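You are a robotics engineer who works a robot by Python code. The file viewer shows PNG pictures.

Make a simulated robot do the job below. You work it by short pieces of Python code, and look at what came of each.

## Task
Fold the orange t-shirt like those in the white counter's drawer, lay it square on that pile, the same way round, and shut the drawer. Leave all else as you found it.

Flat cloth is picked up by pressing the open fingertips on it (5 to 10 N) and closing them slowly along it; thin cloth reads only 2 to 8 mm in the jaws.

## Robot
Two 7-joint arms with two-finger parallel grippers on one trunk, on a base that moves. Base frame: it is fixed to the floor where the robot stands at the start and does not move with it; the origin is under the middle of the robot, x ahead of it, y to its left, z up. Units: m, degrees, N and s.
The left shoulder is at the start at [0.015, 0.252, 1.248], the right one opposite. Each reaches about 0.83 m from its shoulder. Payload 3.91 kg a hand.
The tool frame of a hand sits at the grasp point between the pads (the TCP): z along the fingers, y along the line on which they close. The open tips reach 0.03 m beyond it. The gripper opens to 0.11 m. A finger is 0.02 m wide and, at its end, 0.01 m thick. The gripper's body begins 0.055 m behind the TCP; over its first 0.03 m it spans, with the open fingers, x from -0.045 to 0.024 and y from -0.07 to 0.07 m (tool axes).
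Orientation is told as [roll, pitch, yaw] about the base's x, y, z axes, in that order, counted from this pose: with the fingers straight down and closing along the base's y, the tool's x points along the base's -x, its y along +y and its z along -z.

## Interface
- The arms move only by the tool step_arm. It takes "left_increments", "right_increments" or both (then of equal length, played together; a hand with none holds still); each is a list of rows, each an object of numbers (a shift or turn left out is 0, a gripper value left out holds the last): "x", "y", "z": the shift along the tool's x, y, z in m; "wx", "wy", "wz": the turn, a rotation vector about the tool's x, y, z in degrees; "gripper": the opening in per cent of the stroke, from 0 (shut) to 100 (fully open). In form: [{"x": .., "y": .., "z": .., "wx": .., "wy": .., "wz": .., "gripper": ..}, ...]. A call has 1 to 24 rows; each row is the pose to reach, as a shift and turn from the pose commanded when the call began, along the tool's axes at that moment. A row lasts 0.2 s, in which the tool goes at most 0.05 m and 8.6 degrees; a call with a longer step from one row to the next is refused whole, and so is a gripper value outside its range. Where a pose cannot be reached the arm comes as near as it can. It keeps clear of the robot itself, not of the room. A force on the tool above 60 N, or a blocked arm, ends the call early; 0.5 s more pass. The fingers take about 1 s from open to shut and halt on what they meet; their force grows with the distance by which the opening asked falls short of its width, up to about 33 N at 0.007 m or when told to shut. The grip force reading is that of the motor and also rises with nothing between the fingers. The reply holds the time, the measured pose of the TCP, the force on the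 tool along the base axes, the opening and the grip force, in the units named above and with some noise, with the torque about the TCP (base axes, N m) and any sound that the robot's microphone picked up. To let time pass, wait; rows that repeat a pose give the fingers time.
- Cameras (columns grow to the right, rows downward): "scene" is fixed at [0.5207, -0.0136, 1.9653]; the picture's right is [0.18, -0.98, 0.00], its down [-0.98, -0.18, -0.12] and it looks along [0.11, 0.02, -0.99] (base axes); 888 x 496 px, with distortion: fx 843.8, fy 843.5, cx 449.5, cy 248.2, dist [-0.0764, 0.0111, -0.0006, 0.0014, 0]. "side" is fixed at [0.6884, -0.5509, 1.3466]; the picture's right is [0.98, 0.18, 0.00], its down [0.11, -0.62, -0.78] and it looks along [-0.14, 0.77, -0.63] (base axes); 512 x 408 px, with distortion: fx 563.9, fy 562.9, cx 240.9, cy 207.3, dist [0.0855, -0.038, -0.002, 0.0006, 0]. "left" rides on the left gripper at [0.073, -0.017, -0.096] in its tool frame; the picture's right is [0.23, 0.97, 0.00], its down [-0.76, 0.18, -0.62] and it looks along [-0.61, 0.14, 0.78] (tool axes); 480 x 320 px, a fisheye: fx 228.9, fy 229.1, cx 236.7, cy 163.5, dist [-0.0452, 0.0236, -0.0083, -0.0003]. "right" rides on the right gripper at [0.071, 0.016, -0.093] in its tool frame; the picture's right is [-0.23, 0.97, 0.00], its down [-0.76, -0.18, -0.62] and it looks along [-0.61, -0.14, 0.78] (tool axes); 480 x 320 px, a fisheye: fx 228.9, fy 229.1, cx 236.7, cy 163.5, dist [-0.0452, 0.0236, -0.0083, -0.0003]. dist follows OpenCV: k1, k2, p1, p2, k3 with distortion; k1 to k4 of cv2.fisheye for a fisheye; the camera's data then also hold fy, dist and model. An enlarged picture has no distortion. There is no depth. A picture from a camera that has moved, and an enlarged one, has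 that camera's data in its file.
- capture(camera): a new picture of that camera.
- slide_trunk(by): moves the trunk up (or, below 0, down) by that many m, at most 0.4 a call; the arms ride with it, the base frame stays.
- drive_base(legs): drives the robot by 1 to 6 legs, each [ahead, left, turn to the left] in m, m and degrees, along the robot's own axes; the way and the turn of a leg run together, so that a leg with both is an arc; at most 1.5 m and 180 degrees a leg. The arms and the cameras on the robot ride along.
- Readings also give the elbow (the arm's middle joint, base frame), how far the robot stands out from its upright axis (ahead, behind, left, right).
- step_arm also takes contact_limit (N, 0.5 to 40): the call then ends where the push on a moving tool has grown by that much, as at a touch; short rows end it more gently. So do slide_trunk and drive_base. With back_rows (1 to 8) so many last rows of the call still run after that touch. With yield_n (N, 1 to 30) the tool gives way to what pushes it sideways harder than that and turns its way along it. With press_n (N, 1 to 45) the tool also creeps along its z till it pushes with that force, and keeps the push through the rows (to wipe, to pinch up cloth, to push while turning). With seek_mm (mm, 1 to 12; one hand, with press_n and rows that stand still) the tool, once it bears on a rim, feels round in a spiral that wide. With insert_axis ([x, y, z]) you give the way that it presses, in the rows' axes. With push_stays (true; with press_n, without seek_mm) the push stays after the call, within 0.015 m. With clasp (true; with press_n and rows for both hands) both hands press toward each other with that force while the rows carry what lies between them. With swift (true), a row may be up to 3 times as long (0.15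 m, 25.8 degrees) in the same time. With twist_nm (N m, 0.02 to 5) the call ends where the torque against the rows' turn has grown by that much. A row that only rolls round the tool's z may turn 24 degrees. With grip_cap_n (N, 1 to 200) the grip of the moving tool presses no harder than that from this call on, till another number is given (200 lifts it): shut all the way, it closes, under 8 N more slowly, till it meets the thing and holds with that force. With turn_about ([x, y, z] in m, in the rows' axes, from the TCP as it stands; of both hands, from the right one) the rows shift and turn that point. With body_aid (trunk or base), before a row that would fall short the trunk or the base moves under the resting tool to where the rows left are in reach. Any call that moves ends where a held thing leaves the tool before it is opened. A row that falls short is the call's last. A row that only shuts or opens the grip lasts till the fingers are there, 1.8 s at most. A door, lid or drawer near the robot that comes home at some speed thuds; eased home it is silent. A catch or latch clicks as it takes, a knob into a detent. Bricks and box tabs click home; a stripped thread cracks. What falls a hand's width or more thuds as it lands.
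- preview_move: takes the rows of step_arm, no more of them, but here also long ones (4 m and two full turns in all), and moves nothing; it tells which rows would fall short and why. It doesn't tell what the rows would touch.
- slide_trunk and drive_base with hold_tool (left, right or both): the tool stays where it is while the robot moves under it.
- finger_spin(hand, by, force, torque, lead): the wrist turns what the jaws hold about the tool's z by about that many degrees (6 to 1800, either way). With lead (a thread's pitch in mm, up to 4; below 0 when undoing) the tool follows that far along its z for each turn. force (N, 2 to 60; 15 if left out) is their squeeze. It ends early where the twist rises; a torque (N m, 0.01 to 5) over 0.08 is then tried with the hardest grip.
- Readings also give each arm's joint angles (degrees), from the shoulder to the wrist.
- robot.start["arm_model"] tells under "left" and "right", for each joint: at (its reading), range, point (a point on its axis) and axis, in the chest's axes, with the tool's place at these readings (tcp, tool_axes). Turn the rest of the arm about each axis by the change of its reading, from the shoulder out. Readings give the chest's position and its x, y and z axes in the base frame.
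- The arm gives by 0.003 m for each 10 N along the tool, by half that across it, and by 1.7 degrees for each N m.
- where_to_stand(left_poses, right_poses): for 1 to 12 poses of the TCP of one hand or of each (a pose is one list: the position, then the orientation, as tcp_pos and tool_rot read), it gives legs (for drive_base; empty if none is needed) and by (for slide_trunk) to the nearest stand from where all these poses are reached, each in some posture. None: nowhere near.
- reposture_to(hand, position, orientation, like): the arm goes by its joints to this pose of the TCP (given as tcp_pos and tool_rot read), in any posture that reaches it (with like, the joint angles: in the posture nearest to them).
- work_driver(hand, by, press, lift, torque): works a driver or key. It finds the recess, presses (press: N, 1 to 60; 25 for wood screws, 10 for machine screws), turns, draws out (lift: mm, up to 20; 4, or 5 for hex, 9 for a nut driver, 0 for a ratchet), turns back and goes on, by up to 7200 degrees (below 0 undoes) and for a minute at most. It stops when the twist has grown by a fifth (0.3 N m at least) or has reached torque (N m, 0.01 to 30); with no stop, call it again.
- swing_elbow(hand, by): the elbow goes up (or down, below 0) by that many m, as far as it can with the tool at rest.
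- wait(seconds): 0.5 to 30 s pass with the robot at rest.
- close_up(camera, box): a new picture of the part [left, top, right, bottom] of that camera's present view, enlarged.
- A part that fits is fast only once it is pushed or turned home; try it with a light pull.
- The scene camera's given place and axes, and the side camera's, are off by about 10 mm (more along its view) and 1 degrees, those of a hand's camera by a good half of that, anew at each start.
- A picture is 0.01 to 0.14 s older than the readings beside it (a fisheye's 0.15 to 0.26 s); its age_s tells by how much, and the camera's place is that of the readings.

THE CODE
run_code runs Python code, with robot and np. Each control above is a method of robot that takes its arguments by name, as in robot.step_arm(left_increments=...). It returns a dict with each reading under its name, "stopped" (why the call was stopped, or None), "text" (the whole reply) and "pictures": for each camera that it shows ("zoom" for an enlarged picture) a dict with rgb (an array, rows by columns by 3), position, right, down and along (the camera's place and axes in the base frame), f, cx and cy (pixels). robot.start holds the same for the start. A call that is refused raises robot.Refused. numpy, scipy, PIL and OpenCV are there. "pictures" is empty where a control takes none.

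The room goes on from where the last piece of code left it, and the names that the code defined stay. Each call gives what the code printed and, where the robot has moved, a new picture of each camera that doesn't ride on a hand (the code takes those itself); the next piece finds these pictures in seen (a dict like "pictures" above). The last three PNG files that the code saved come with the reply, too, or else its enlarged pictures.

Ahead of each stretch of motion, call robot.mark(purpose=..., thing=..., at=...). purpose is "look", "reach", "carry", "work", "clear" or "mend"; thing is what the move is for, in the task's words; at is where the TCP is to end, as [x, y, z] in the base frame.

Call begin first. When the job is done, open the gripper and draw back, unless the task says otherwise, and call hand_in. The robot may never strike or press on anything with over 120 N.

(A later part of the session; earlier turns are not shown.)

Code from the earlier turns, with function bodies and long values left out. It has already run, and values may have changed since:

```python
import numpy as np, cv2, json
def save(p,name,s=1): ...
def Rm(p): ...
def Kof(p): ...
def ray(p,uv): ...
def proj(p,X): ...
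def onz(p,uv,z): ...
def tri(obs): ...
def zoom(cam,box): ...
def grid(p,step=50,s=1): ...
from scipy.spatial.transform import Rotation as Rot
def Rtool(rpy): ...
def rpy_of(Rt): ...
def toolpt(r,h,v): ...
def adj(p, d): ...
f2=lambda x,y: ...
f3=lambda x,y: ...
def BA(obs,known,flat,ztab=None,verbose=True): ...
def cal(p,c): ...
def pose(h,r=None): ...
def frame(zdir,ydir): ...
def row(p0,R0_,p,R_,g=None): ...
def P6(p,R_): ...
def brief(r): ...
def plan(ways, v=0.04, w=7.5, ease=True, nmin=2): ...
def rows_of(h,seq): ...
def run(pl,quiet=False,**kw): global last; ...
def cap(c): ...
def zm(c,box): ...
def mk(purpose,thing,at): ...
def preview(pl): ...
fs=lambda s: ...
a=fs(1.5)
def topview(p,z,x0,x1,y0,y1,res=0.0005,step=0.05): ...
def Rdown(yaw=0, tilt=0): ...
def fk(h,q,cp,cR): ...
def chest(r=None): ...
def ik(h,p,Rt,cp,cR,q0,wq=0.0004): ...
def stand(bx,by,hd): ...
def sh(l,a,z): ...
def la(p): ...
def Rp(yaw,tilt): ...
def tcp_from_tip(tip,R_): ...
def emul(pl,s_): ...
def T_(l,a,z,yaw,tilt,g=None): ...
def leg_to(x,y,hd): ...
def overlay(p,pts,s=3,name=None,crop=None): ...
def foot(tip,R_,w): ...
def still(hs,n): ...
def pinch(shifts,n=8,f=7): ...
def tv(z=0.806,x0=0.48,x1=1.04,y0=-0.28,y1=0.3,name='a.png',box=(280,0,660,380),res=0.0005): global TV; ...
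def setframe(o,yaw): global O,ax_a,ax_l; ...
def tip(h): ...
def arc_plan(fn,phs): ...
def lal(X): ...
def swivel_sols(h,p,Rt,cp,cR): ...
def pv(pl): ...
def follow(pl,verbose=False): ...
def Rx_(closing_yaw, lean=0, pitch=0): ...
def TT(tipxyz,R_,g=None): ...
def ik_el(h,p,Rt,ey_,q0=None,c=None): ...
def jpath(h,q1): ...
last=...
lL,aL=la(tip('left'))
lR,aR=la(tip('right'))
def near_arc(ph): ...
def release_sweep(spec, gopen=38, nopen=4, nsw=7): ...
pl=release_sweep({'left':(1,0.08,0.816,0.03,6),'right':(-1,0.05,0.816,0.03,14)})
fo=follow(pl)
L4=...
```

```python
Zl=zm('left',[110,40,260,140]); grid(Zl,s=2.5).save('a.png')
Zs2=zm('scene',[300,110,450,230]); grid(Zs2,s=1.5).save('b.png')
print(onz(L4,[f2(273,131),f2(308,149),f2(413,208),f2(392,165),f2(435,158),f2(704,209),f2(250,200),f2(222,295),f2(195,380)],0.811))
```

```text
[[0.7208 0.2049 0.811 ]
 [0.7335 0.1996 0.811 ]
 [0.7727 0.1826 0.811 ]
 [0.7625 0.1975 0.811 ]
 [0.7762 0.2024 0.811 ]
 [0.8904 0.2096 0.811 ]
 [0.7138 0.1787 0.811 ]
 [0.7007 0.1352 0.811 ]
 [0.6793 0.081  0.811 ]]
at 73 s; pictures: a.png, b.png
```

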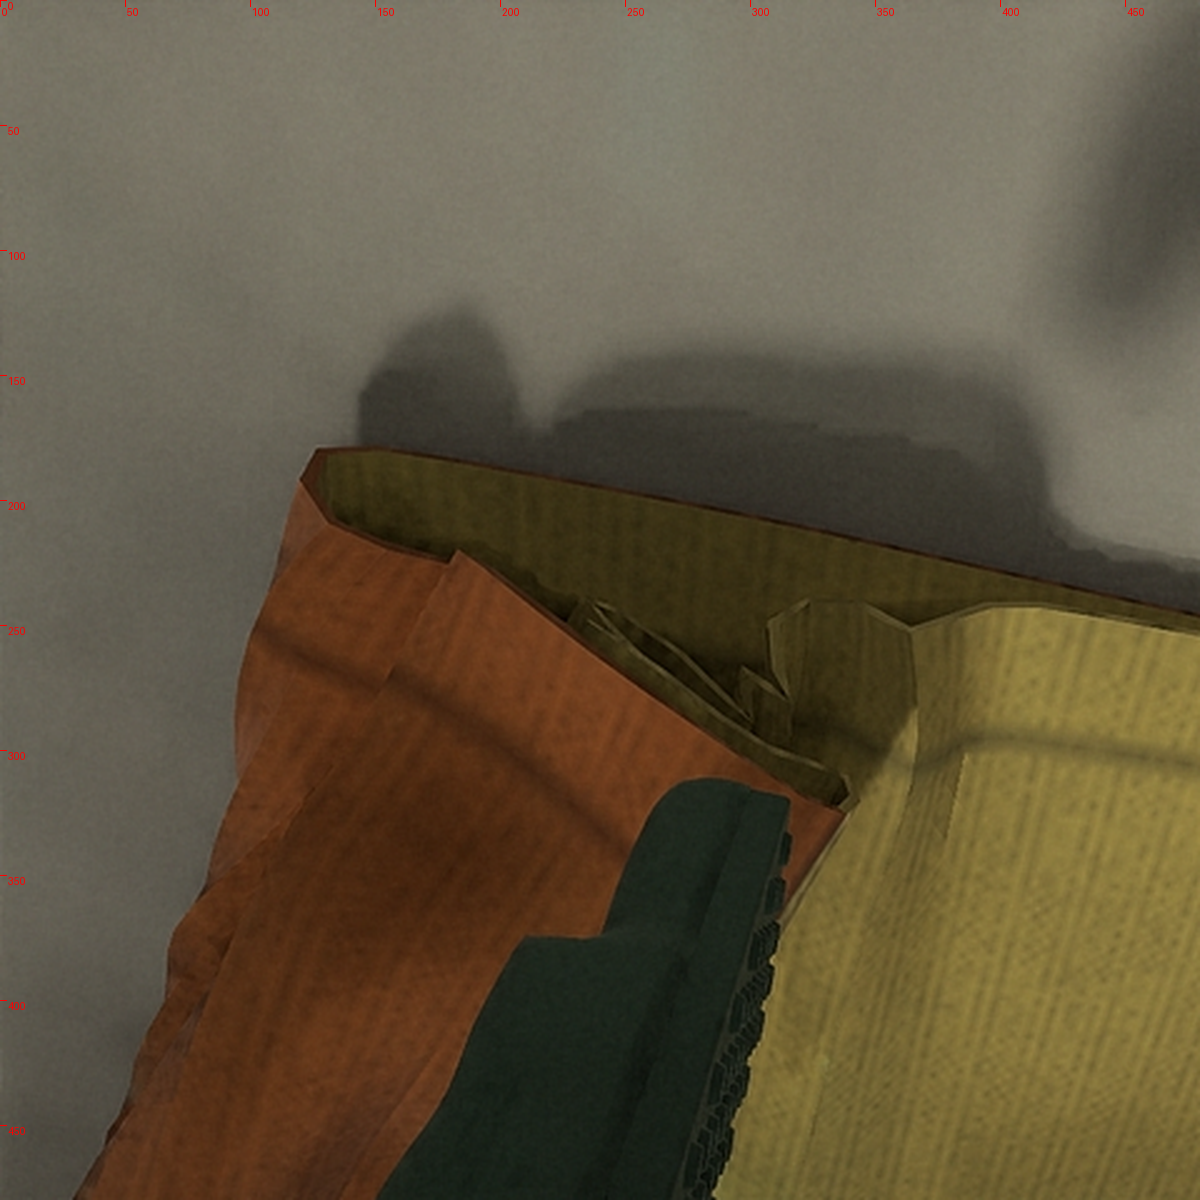

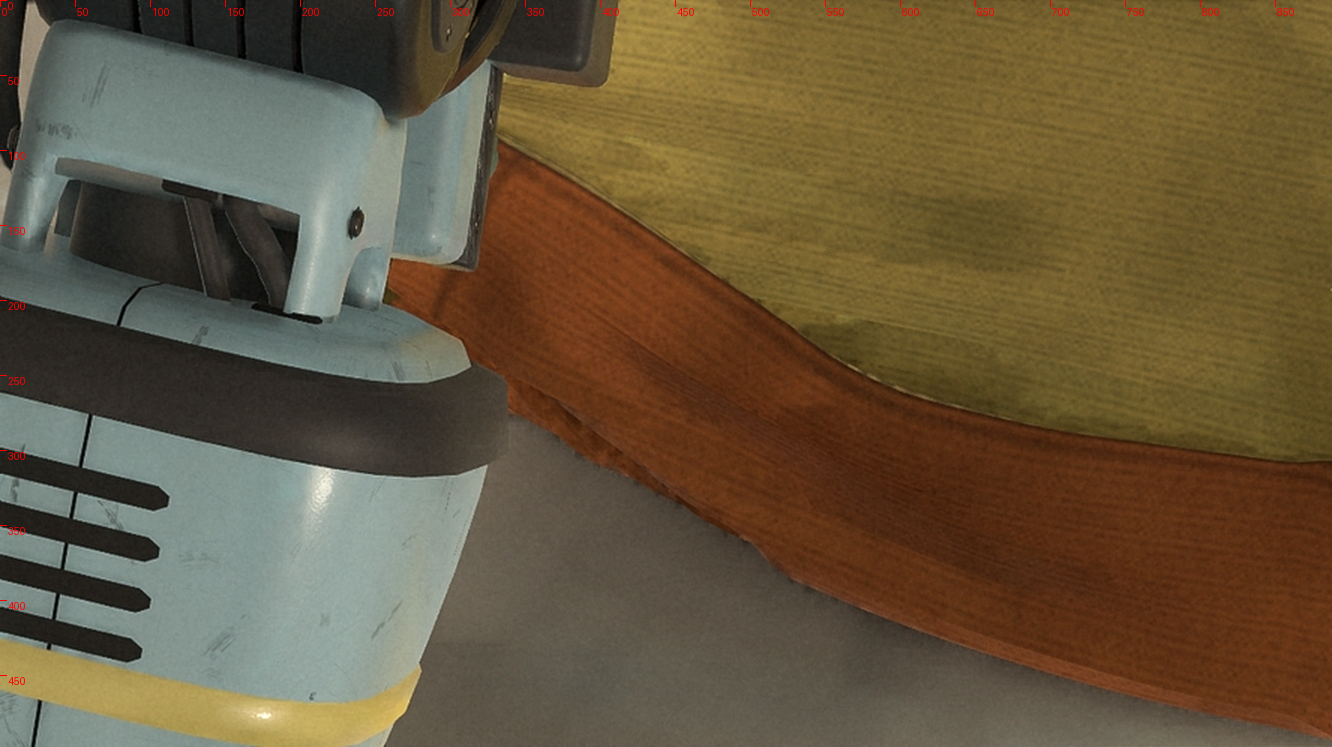

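```python
Zl_a=Zl; L4a=L4
pl=plan({'left':[TT([0.762,0.181,0.842],Rx_(-88.3,0,3),34)]},v=0.015,w=4)
fo=follow(pl)
mk('mend','orange t-shirt',pl['left'][-1][0]); run(pl)
L6=cap('left'); Zl_b=zm('left',[150,40,300,140]); grid(Zl_b,s=2.5).save('a.png'); grid(L6,s=2.5).save('b.png'); print(Zl_a['position'],Zl_b['position'])
```

```text
left q6 [-98, -101, -102] 
   elbow y [0.2, 0.2, 0.2] z min 1.01 q4 min 66.0 err 0.0 end q [  50.    2.  -12.   67.    9. -102.  -83.]
t=74.2 stopped=None
 left: p=[0.7602, 0.1815, 0.8718] rot=[3.1, 0.1, -88.3] F=[0.5, -0.1, 0.0] w=0.0389 gf=0.0 q=[49.8, 1.7, -10.7, 66.9, 7.9, -102.2, -84.2] el=[0.4458, 0.1991, 1.0089]
 right: p=[0.799, -0.0357, 0.8804] rot=[-14.0, -7.6, 122.5] F=[-0.4, 0.1, -0.2] w=0.0418 gf=0.1 q=[74.9, 5.2, -75.4, 53.3, 65.2, -68.2, -70.7] el=[0.563, -0.3021, 1.1101]
 base=[0.2195, -0.0777, 5.2] out=[0.63, 0.28, 0.31, 0.33] chest=[0.2176, -0.0793, 1.2513] trunk=[-0.5, 0.014]
 left joints allow a turn about the tool's z of: [110.0, -130.0] | stops so far: 1
[0.7543 0.2503 0.9568] [0.7393 0.2443 0.9523]
at 74 s; pictures: scene, side, a.png, b.png
```

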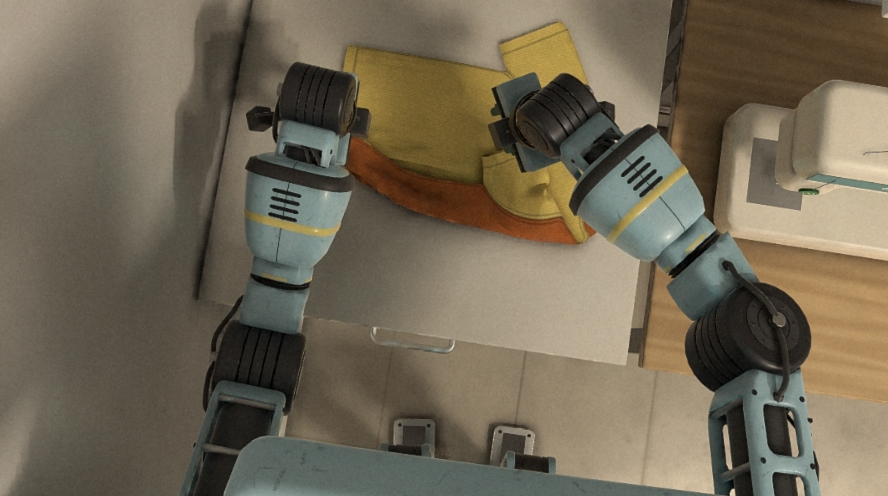

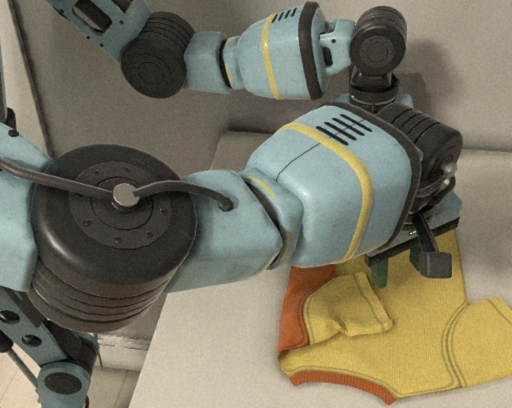

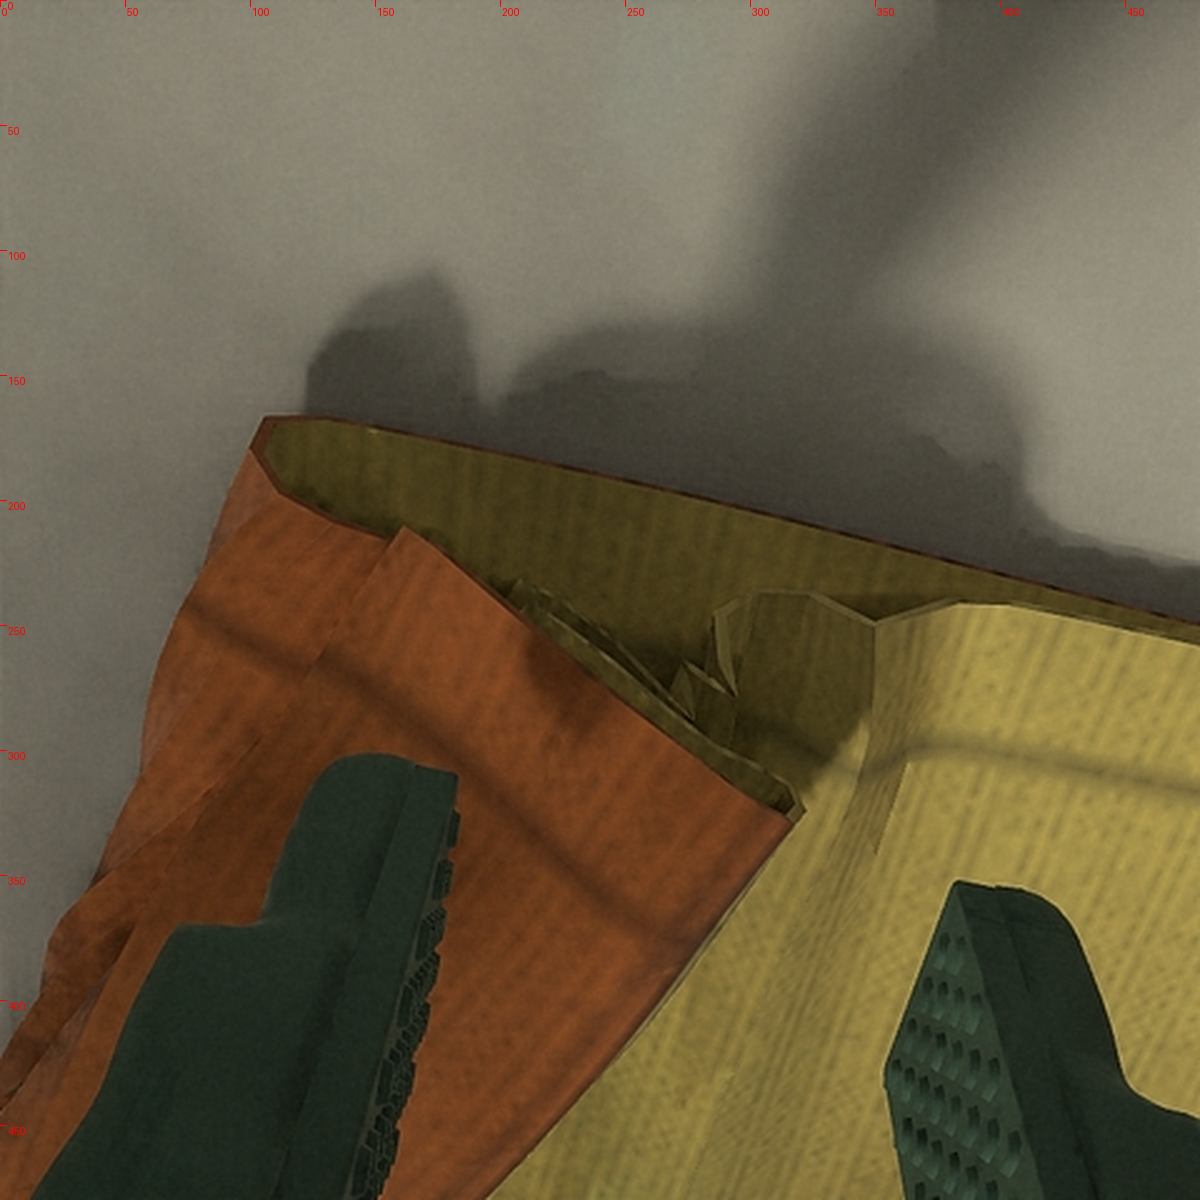

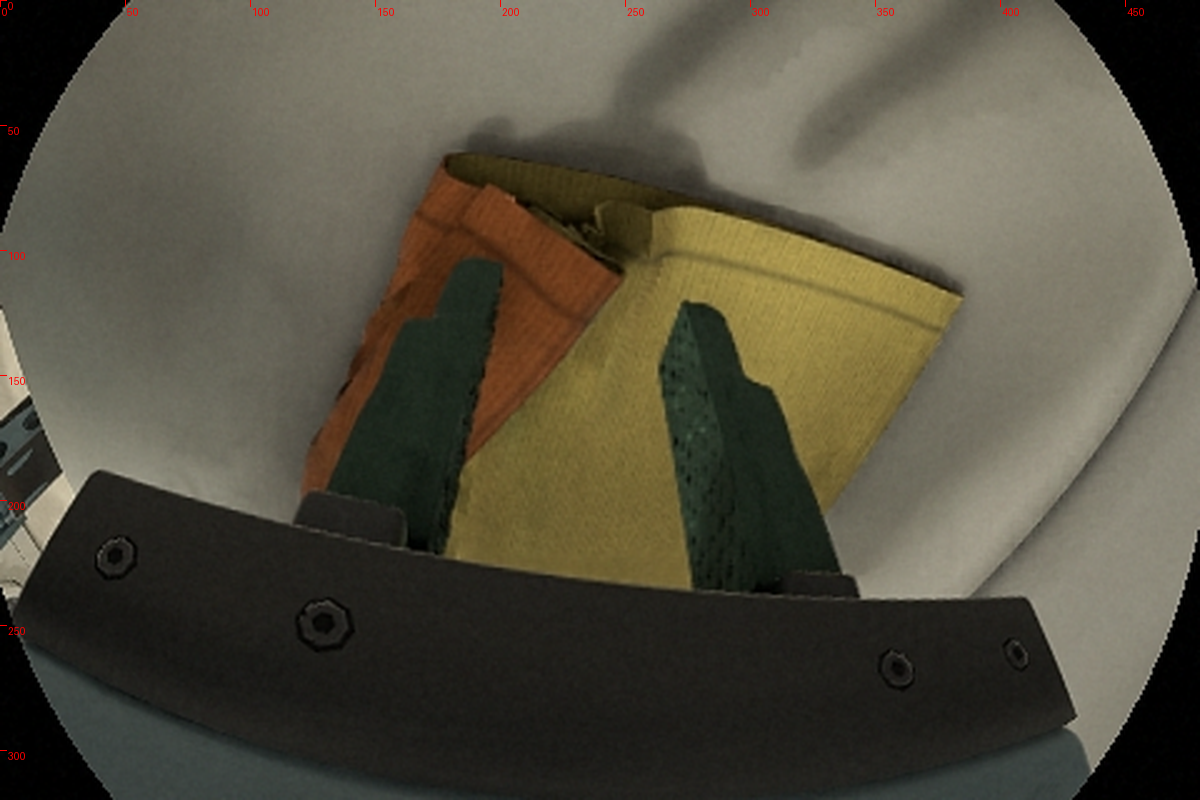

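```python
b=fs(2.5)
for n,(u1,u2) in dict(corner=((845,812),(790,820)),pleat=((457,551),(403,527)),foldtop=((318,449),(265,417)),foldmid=((330,523),(279,492)),back1=((585,596),(520,580)),back2=((745,668),(686,659)),back3=((808,600),(757,592)),back4=((912,629),(876,622)),back5=((990,607),(950,600)),back6=((917,712),(870,720))).items():
    print(n,tri([(Zl_a,b(*u1)),(Zl_b,b(*u2))]))
print('far corner',tri([(L4a,f2(704,209)),(L6,b(963,296))]))
print('seam edge scene',onz(Zs2,[a(500,138),a(700,272),a(900,397),a(1100,440),a(1330,463)],0.82))
for zz_ in (0.815,0.825,0.835): print(zz_,onz(Zl_b,[b(790,820),b(690,955),b(487,1195)],zz_))
```

```text
corner (array([0.7737, 0.1811, 0.8117]), array([0.0004, 0.0004]))
pleat (array([0.7323, 0.1959, 0.799 ]), array([0.0004, 0.0004]))
foldtop (array([0.7179, 0.2001, 0.7902]), array([0.0004, 0.0004]))
foldmid (array([0.7212, 0.1972, 0.802 ]), array([0.0004, 0.0004]))
back1 (array([0.7442, 0.1902, 0.7884]), array([0.0004, 0.0004]))
back2 (array([0.7619, 0.1888, 0.7961]), array([0.0005, 0.0005]))
back3 (array([0.7681, 0.1956, 0.7907]), array([0.0003, 0.0003]))
back4 (array([0.7783, 0.1988, 0.8021]), array([0.0005, 0.0005]))
back5 (array([0.7885, 0.1989, 0.7894]), array([0.0006, 0.0006]))
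back6 (array([0.7809, 0.1893, 0.8015]), array([0.0001, 0.0001]))
far corner (array([0.9035, 0.2057, 0.797 ]), array([0., 0.]))
seam edge scene [[ 0.7685  0.1805  0.82  ]
 [ 0.7465  0.1312  0.82  ]
 [ 0.7265  0.0826  0.82  ]
 [ 0.7247  0.0374  0.82  ]
 [ 0.7284 -0.0134  0.82  ]]
0.815 [[0.7728 0.1829 0.815 ]
 [0.7671 0.1662 0.815 ]
 [0.7522 0.1302 0.815 ]]
0.825 [[0.7703 0.1874 0.825 ]
 [0.765  0.1719 0.825 ]
 [0.7513 0.1385 0.825 ]]
0.835 [[0.7679 0.1919 0.835 ]
 [0.763  0.1776 0.835 ]
 [0.7503 0.1469 0.835 ]]
at 74 s; pictures: none, as the robot has not moved
```

```python
Rm_=Rx_(-88.3,0,4)
pl=plan({'left':[TT([0.7585,0.178,0.812],Rm_,33)]},v=0.008,w=4)
mk('mend','orange t-shirt',pl['left'][-1][0]); run(pl)
grid(zm('left',[160,60,310,170]),s=1.8).save('a.png')
if last['left_contact_force'][2]<3:
    t0=tip('left')
    run({'left':[TT(t0+np.array([-0.010,0,0])*min(1,(i+1)/7),Rm_,33*max(0,1-(i+1)/7)) for i in range(9)]})
    grid(zm('left',[160,60,310,170]),s=1.8).save('b.png')
```

```text
t=75.6 stopped=None
 left: p=[0.7568, 0.1782, 0.8426] rot=[4.1, -0.2, -88.3] F=[0.6, 0.0, 1.9] w=0.0356 gf=0.1 q=[47.5, 1.6, -11.1, 65.4, 7.9, -97.4, -84.0] el=[0.4371, 0.197, 1.0001]
 right: p=[0.7991, -0.0359, 0.8805] rot=[-14.0, -7.6, 122.5] F=[-0.3, 0.1, -0.4] w=0.0418 gf=0.0 q=[74.9, 5.2, -75.4, 53.3, 65.2, -68.1, -70.8] el=[0.563, -0.3021, 1.1101]
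 base=[0.2195, -0.0777, 5.2] out=[0.63, 0.28, 0.31, 0.33] chest=[0.2175, -0.0794, 1.2514] trunk=[-0.5, 0.014]
 left joints allow a turn about the tool's z of: [110.0, -130.0] | stops so far: 1
t=77.6 stopped=None
 left: p=[0.7471, 0.1784, 0.8424] rot=[4.1, -0.3, -88.3] F=[0.7, -0.5, 2.4] w=0.0061 gf=8.3 q=[45.6, 2.1, -11.1, 68.7, 8.0, -98.8, -83.8] el=[0.4282, 0.1989, 0.992]
 right: p=[0.799, -0.0359, 0.8804] rot=[-14.0, -7.6, 122.5] F=[-0.4, 0.1, -0.2] w=0.0418 gf=0.1 q=[74.9, 5.2, -75.4, 53.3, 65.2, -68.2, -70.8] el=[0.563, -0.3021, 1.1101]
 base=[0.2195, -0.0777, 5.2] out=[0.63, 0.28, 0.32, 0.33] chest=[0.2175, -0.0794, 1.2513] trunk=[-0.5, 0.014]
 left_mean force: [0.91, -0.39, 2.29] | right_mean force: [-0.41, 0.03, -0.24] | left joints allow a turn about the tool's z of: [110.0, -120.0] | stops so far: 1
at 78 s; pictures: scene, side, a.png, b.png
```

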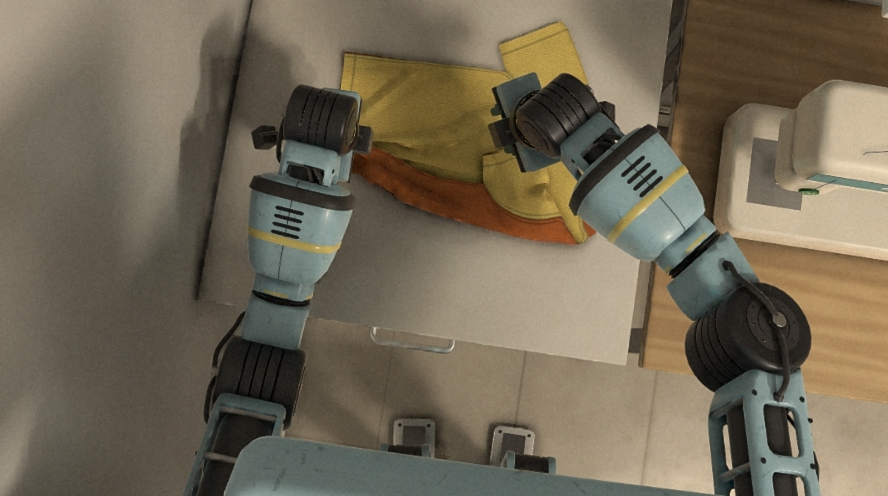

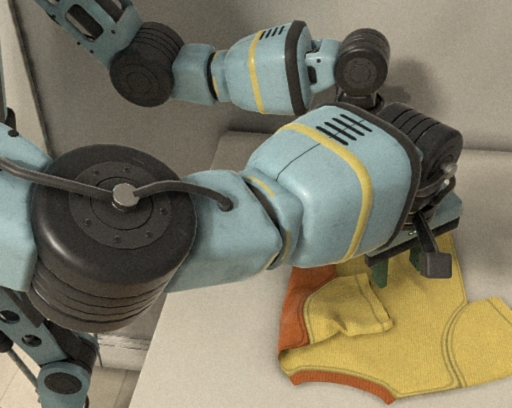

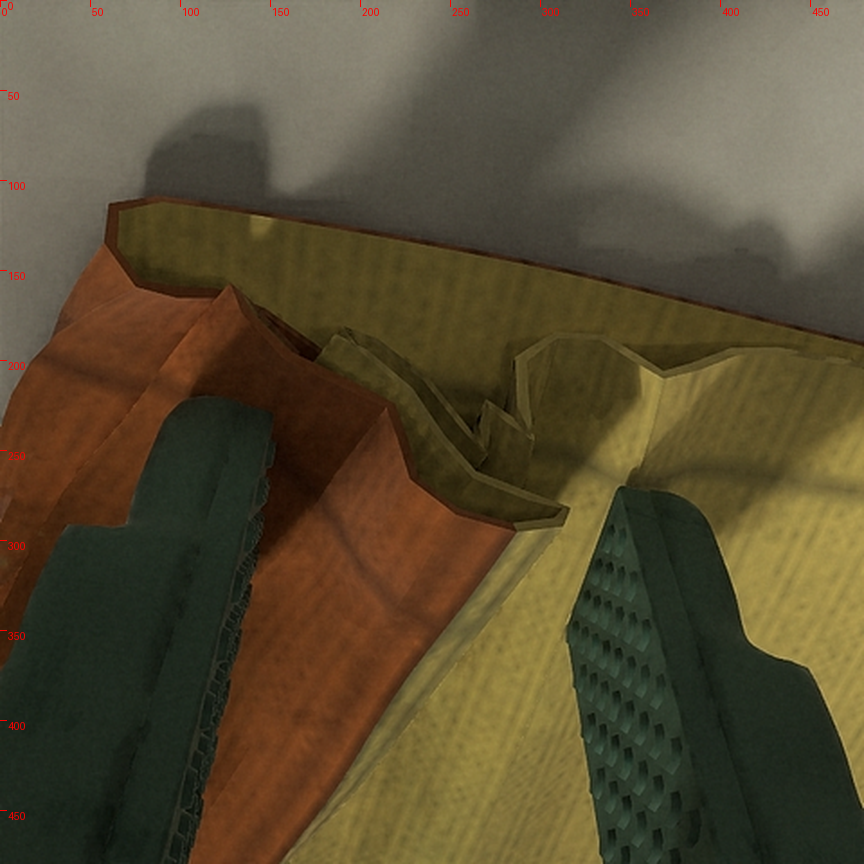

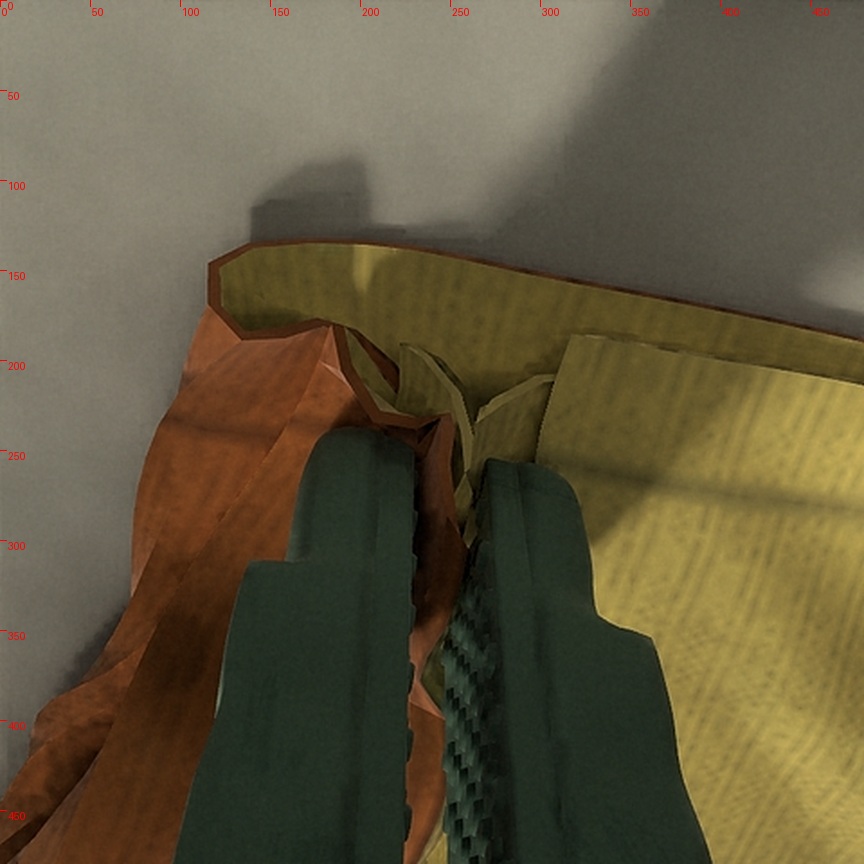

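```python
t0=tip('left')
mk('mend','orange t-shirt',pose('left')[0]+[0,0,0.008])
run({'left':[TT(t0+[0.003,0,0.001],Rm_,13),TT(t0+[0.003,0,0.002],Rm_,13),TT(t0+[0.003,0,0.005],Rm_,13),TT(t0+[0.003,0,0.008],Rm_,13)]})
grid(zm('left',[180,70,300,170]),s=1.8).save('a.png')
```

```text
t=78.8 stopped=None
 left: p=[0.7498, 0.1779, 0.8502] rot=[4.0, 0.2, -88.3] F=[-0.1, -0.2, 0.0] w=0.014 gf=0.0 q=[46.5, 2.0, -11.4, 68.8, 7.8, -99.8, -83.5] el=[0.4321, 0.1991, 0.995]
 right: p=[0.7991, -0.0357, 0.8808] rot=[-14.0, -7.6, 122.5] F=[-0.4, -0.1, -0.3] w=0.0418 gf=0.0 q=[74.9, 5.2, -75.4, 53.3, 65.2, -68.2, -70.7] el=[0.563, -0.3021, 1.1101]
 base=[0.2195, -0.0777, 5.2] out=[0.63, 0.28, 0.32, 0.33] chest=[0.2175, -0.0793, 1.2513] trunk=[-0.5, 0.014]
 left joints allow a turn about the tool's z of: [110.0, -120.0] | stops so far: 1
at 79 s; pictures: scene, side, a.png
```

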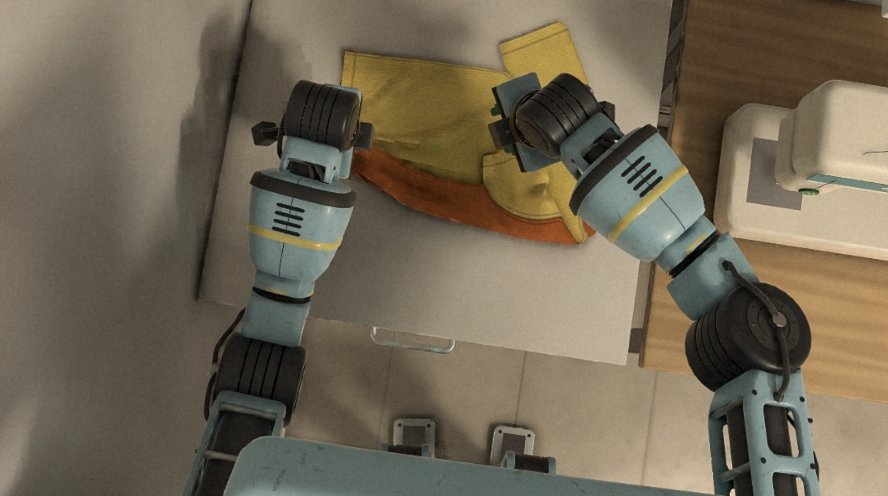

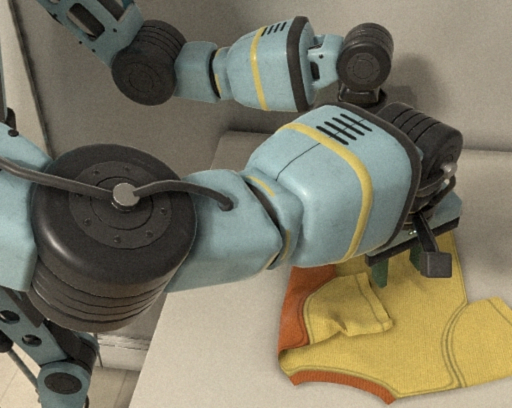

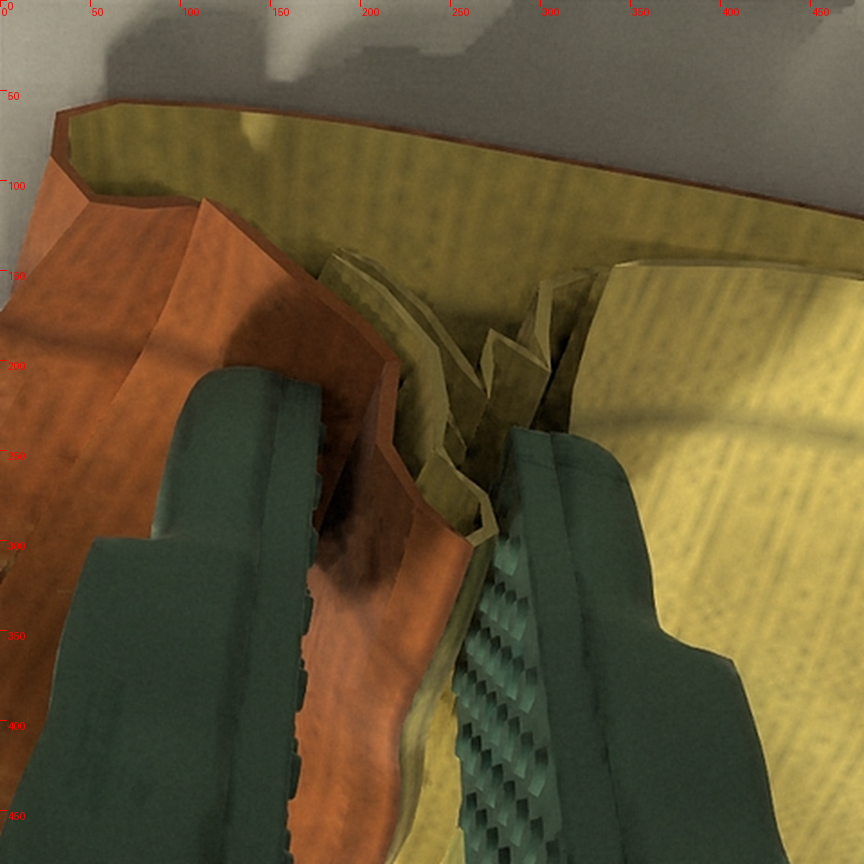

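```python
t0=tip('left')
run({'left':[TT(t0+[-0.003*min(1,(i+1)/3),0,0],Rm_,13*max(0,1-(i+1)/3)) for i in range(5)]})
if last['left_grip_width']>0.0012:
    t0=tip('left')
    pl=plan({'left':[TT(t0+[-0.008,0.002,0.018],Rm_,0),TT(t0+[-0.03,0.004,0.032],Rx_(-88.3,0,6),0)]},v=0.01,w=4); fo=follow(pl)
    mk('mend','orange t-shirt',pl['left'][-1][0]); run(pl)
L6=cap('left'); grid(L6,s=2.5).save('a.png')
```

```text
t=79.8 stopped=None
 left: p=[0.7468, 0.1779, 0.8502] rot=[3.8, -0.3, -88.3] F=[0.3, 0.4, 0.3] w=0.0029 gf=33.7 q=[46.0, 2.1, -11.1, 69.6, 8.2, -100.3, -83.6] el=[0.43, 0.1992, 0.994]
 right: p=[0.799, -0.0358, 0.8805] rot=[-14.0, -7.6, 122.5] F=[-0.3, 0.0, -0.2] w=0.0418 gf=0.0 q=[74.9, 5.2, -75.4, 53.3, 65.2, -68.2, -70.7] el=[0.563, -0.3021, 1.1101]
 base=[0.2195, -0.0777, 5.2] out=[0.63, 0.28, 0.32, 0.33] chest=[0.2175, -0.0793, 1.2513] trunk=[-0.5, 0.014]
 left_mean force: [0.13, 0.12, 0.54] | right_mean force: [-0.38, -0.01, -0.24] | left joints allow a turn about the tool's z of: [110.0, -110.0] | stops so far: 1
left q6 [-101, -103, -105, -106, -107, -108] 
   elbow y [0.2, 0.2, 0.2, 0.2, 0.21, 0.21] z min 0.97 q4 min 71.0 err 0.0 end q [  41.    4.  -10.   85.    9. -108.  -83.]
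t=81.5 stopped=None
 left: p=[0.7156, 0.1818, 0.8822] rot=[5.8, 0.0, -88.4] F=[0.3, -0.2, 0.3] w=0.0029 gf=32.9 q=[40.7, 3.9, -10.8, 84.7, 8.7, -107.9, -82.6] el=[0.404, 0.208, 0.9752]
 right: p=[0.7991, -0.0358, 0.8804] rot=[-14.0, -7.6, 122.5] F=[-0.3, -0.1, -0.2] w=0.0418 gf=0.0 q=[74.9, 5.2, -75.4, 53.3, 65.2, -68.2, -70.7] el=[0.563, -0.3021, 1.1101]
 base=[0.2195, -0.0777, 5.2] out=[0.63, 0.28, 0.33, 0.33] chest=[0.2177, -0.0793, 1.2513] trunk=[-0.5, 0.014]
 left joints allow a turn about the tool's z of: [120.0, -80.0] | stops so far: 1
at 81 s; pictures: scene, side, a.png
```

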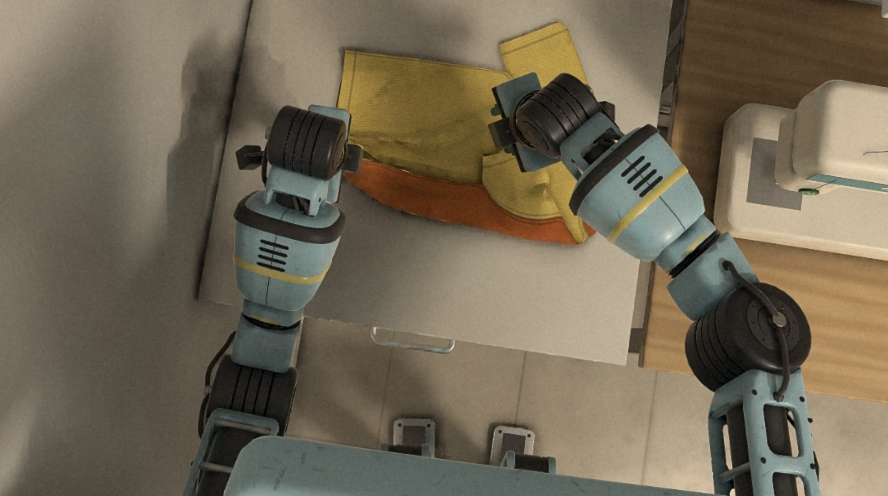

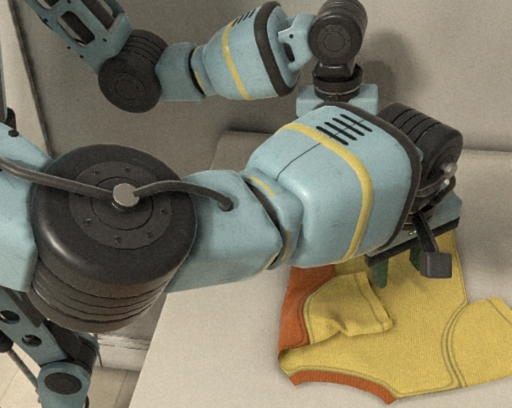

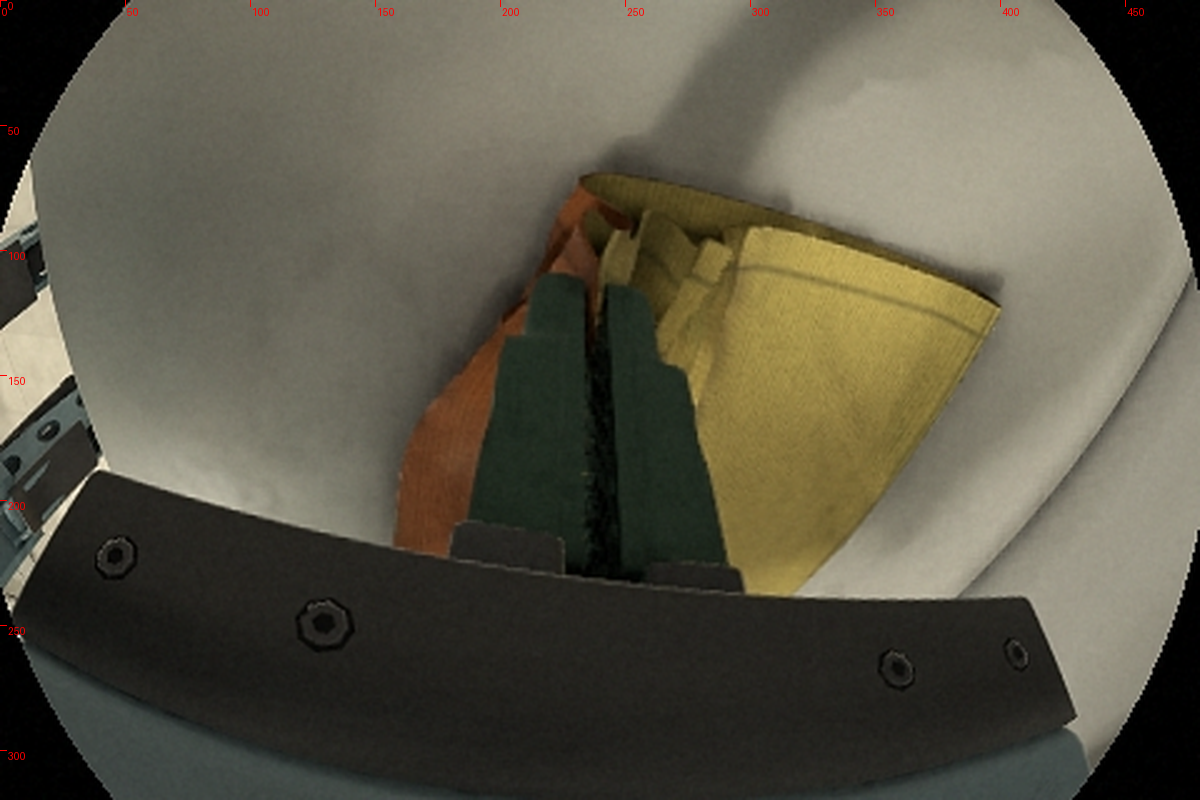

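```python
pl=plan({'left':[TT([0.665,0.184,0.853],Rx_(-88.3,0,14),0),TT([0.625,0.184,0.838],Rx_(-88.3,0,20),0),TT([0.604,0.183,0.822],Rx_(-88.3,0,22),0)]},v=0.014,w=4); fo=follow(pl)
if abs(fo['left'][:,5]).max()<113 and fo['left'][:,8].max()<0.25 and preview(pl):
    mk('mend','orange t-shirt',pl['left'][-1][0]); run(pl)
L6=cap('left'); grid(L6,s=2.5).save('a.png'); _=tv(name='c.png',res=0.0006)
```

```text
left q6 [-108, -108, -108, -107, -106, -105, -103, -100, -98, -96, -94] 
   elbow y [0.21, 0.21, 0.21, 0.21, 0.22, 0.22, 0.22, 0.22, 0.22, 0.22, 0.22] z min 0.92 q4 min 87.0 err 0.0 end q [ 10.   9.  -9. 119.   6. -94. -81.]
preview 11 rows: every row is in reach
t=84.0 stopped=None
 left: p=[0.5932, 0.1829, 0.8494] rot=[22.1, -0.5, -88.5] F=[0.6, -0.1, 0.2] w=0.0029 gf=33.0 q=[9.7, 8.0, -8.9, 118.5, 5.6, -94.3, -81.5] el=[0.235, 0.2171, 0.9169]
 right: p=[0.799, -0.0357, 0.8805] rot=[-14.0, -7.6, 122.5] F=[-0.6, 0.2, -0.4] w=0.0418 gf=0.0 q=[74.9, 5.3, -75.4, 53.4, 65.2, -68.2, -70.7] el=[0.564, -0.303, 1.11]
 base=[0.2195, -0.0777, 5.2] out=[0.63, 0.28, 0.35, 0.33] chest=[0.2178, -0.0793, 1.2511] trunk=[-0.5, 0.014]
 left joints allow a turn about the tool's z of: [190.0, -30.0] | stops so far: 1
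at 84 s; pictures: scene, side, a.png, c.png
```

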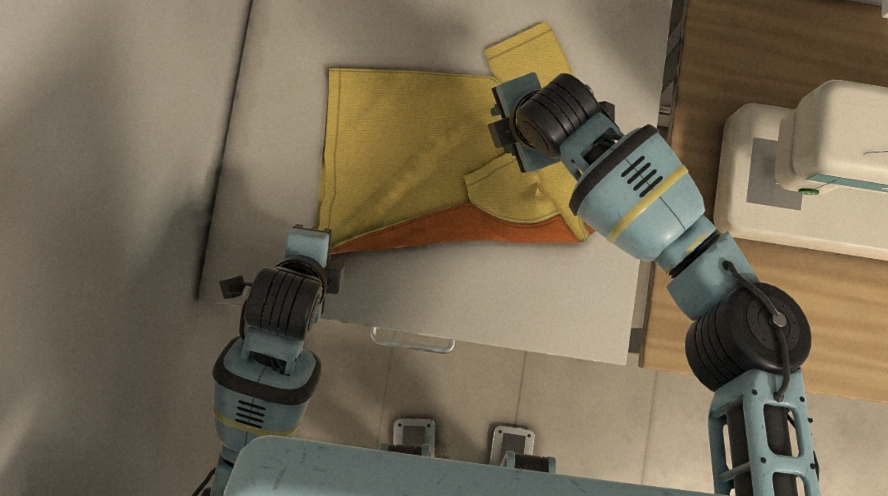

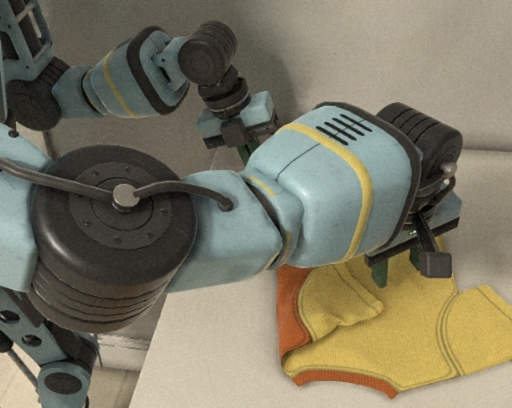

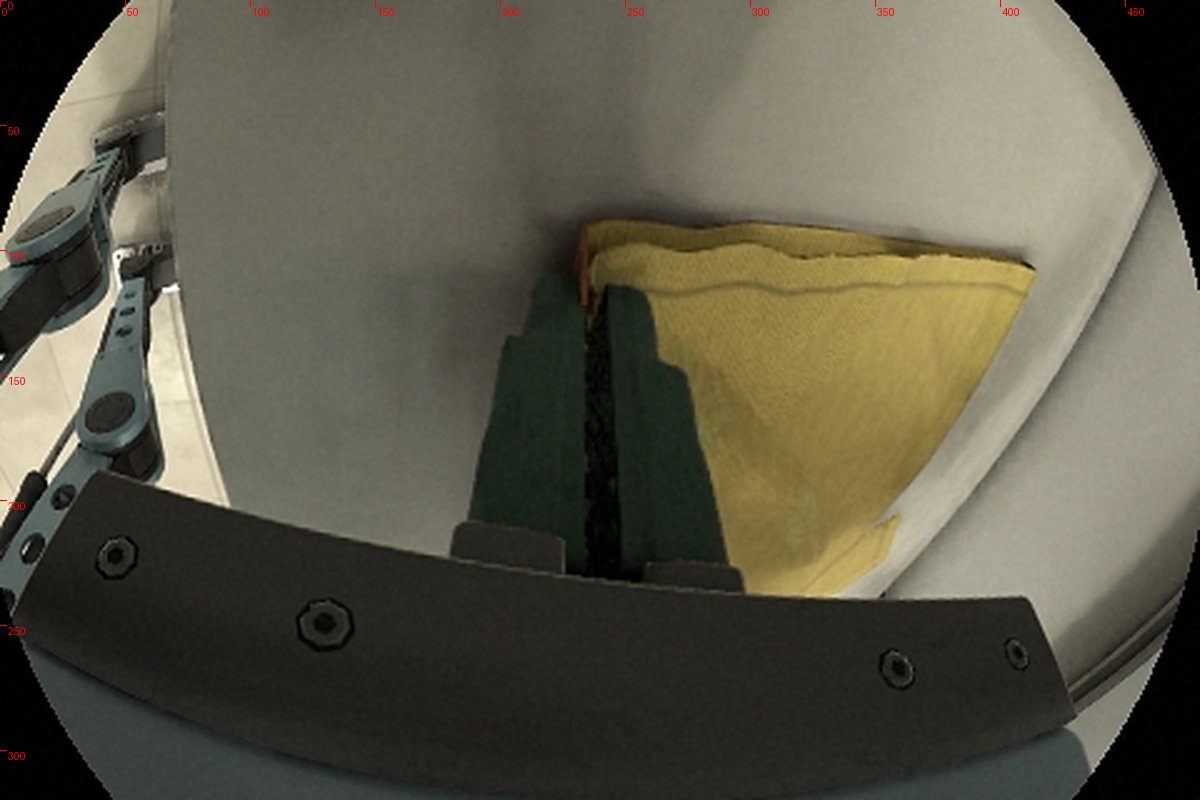

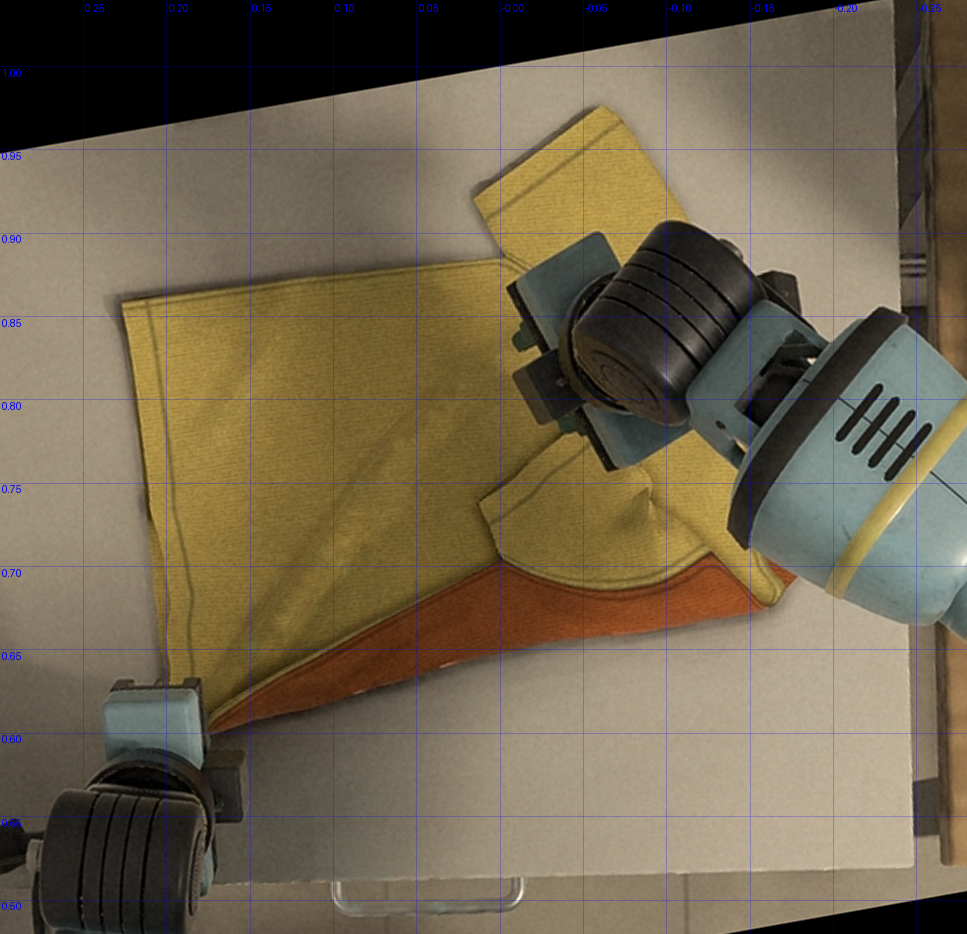

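```python
setframe((0.711,0.209),6.5); lL,aL=la(tip('left')); print(lL,aL)
pl=plan({'left':[TT(sh(-0.100,aL,0.834),Rx_(-87,0,16),0),TT(sh(-0.082,aL,0.838),Rx_(-86,0,12),0),TT(sh(-0.062,aL,0.831),Rx_(-85,0,7),0),TT(sh(-0.050,aL,0.822),Rx_(-85,0,3),0)]},v=0.008,w=3); fo=follow(pl)
if abs(fo['left'][:,5]).max()<113 and fo['left'][:,8].max()<0.25 and preview(pl):
    mk('work','orange t-shirt',pl['left'][-1][0]); run(pl)
L6=cap('left'); grid(L6,s=2.5).save('a.png'); grid(zm('left',[170,50,310,170]),s=1.8).save('b.png'); _=tv(name='c.png',res=0.0006)
```

```text
-0.10877473062307684 0.013822228533806777
left q6 [-96, -100, -104, -106, -107, -108, -109, -109, -110, -110, -110] 
   elbow y [0.22, 0.21, 0.21, 0.21, 0.21, 0.21, 0.21, 0.21, 0.21, 0.21, 0.21] z min 0.92 q4 min 93.0 err 0.0 end q [  31.    4.   -9.   93.    8. -110.  -81.]
preview 11 rows: every row is in reach
t=86.5 stopped=None
 left: p=[0.6605, 0.1905, 0.8521] rot=[3.3, -0.6, -84.8] F=[0.1, -0.4, 0.4] w=0.0029 gf=32.9 q=[31.3, 5.0, -8.8, 93.7, 8.4, -109.9, -80.2] el=[0.3559, 0.2112, 0.9468]
 right: p=[0.799, -0.0357, 0.8805] rot=[-14.0, -7.6, 122.5] F=[-0.5, 0.3, -0.4] w=0.0418 gf=0.1 q=[74.9, 5.3, -75.4, 53.4, 65.2, -68.2, -70.7] el=[0.564, -0.303, 1.11]
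 base=[0.2195, -0.0777, 5.2] out=[0.63, 0.28, 0.33, 0.33] chest=[0.2178, -0.0793, 1.2511] trunk=[-0.5, 0.014]
 left joints allow a turn about the tool's z of: [130.0, -70.0] | stops so far: 1
at 87 s; pictures: scene, side, a.png, b.png, c.png
```

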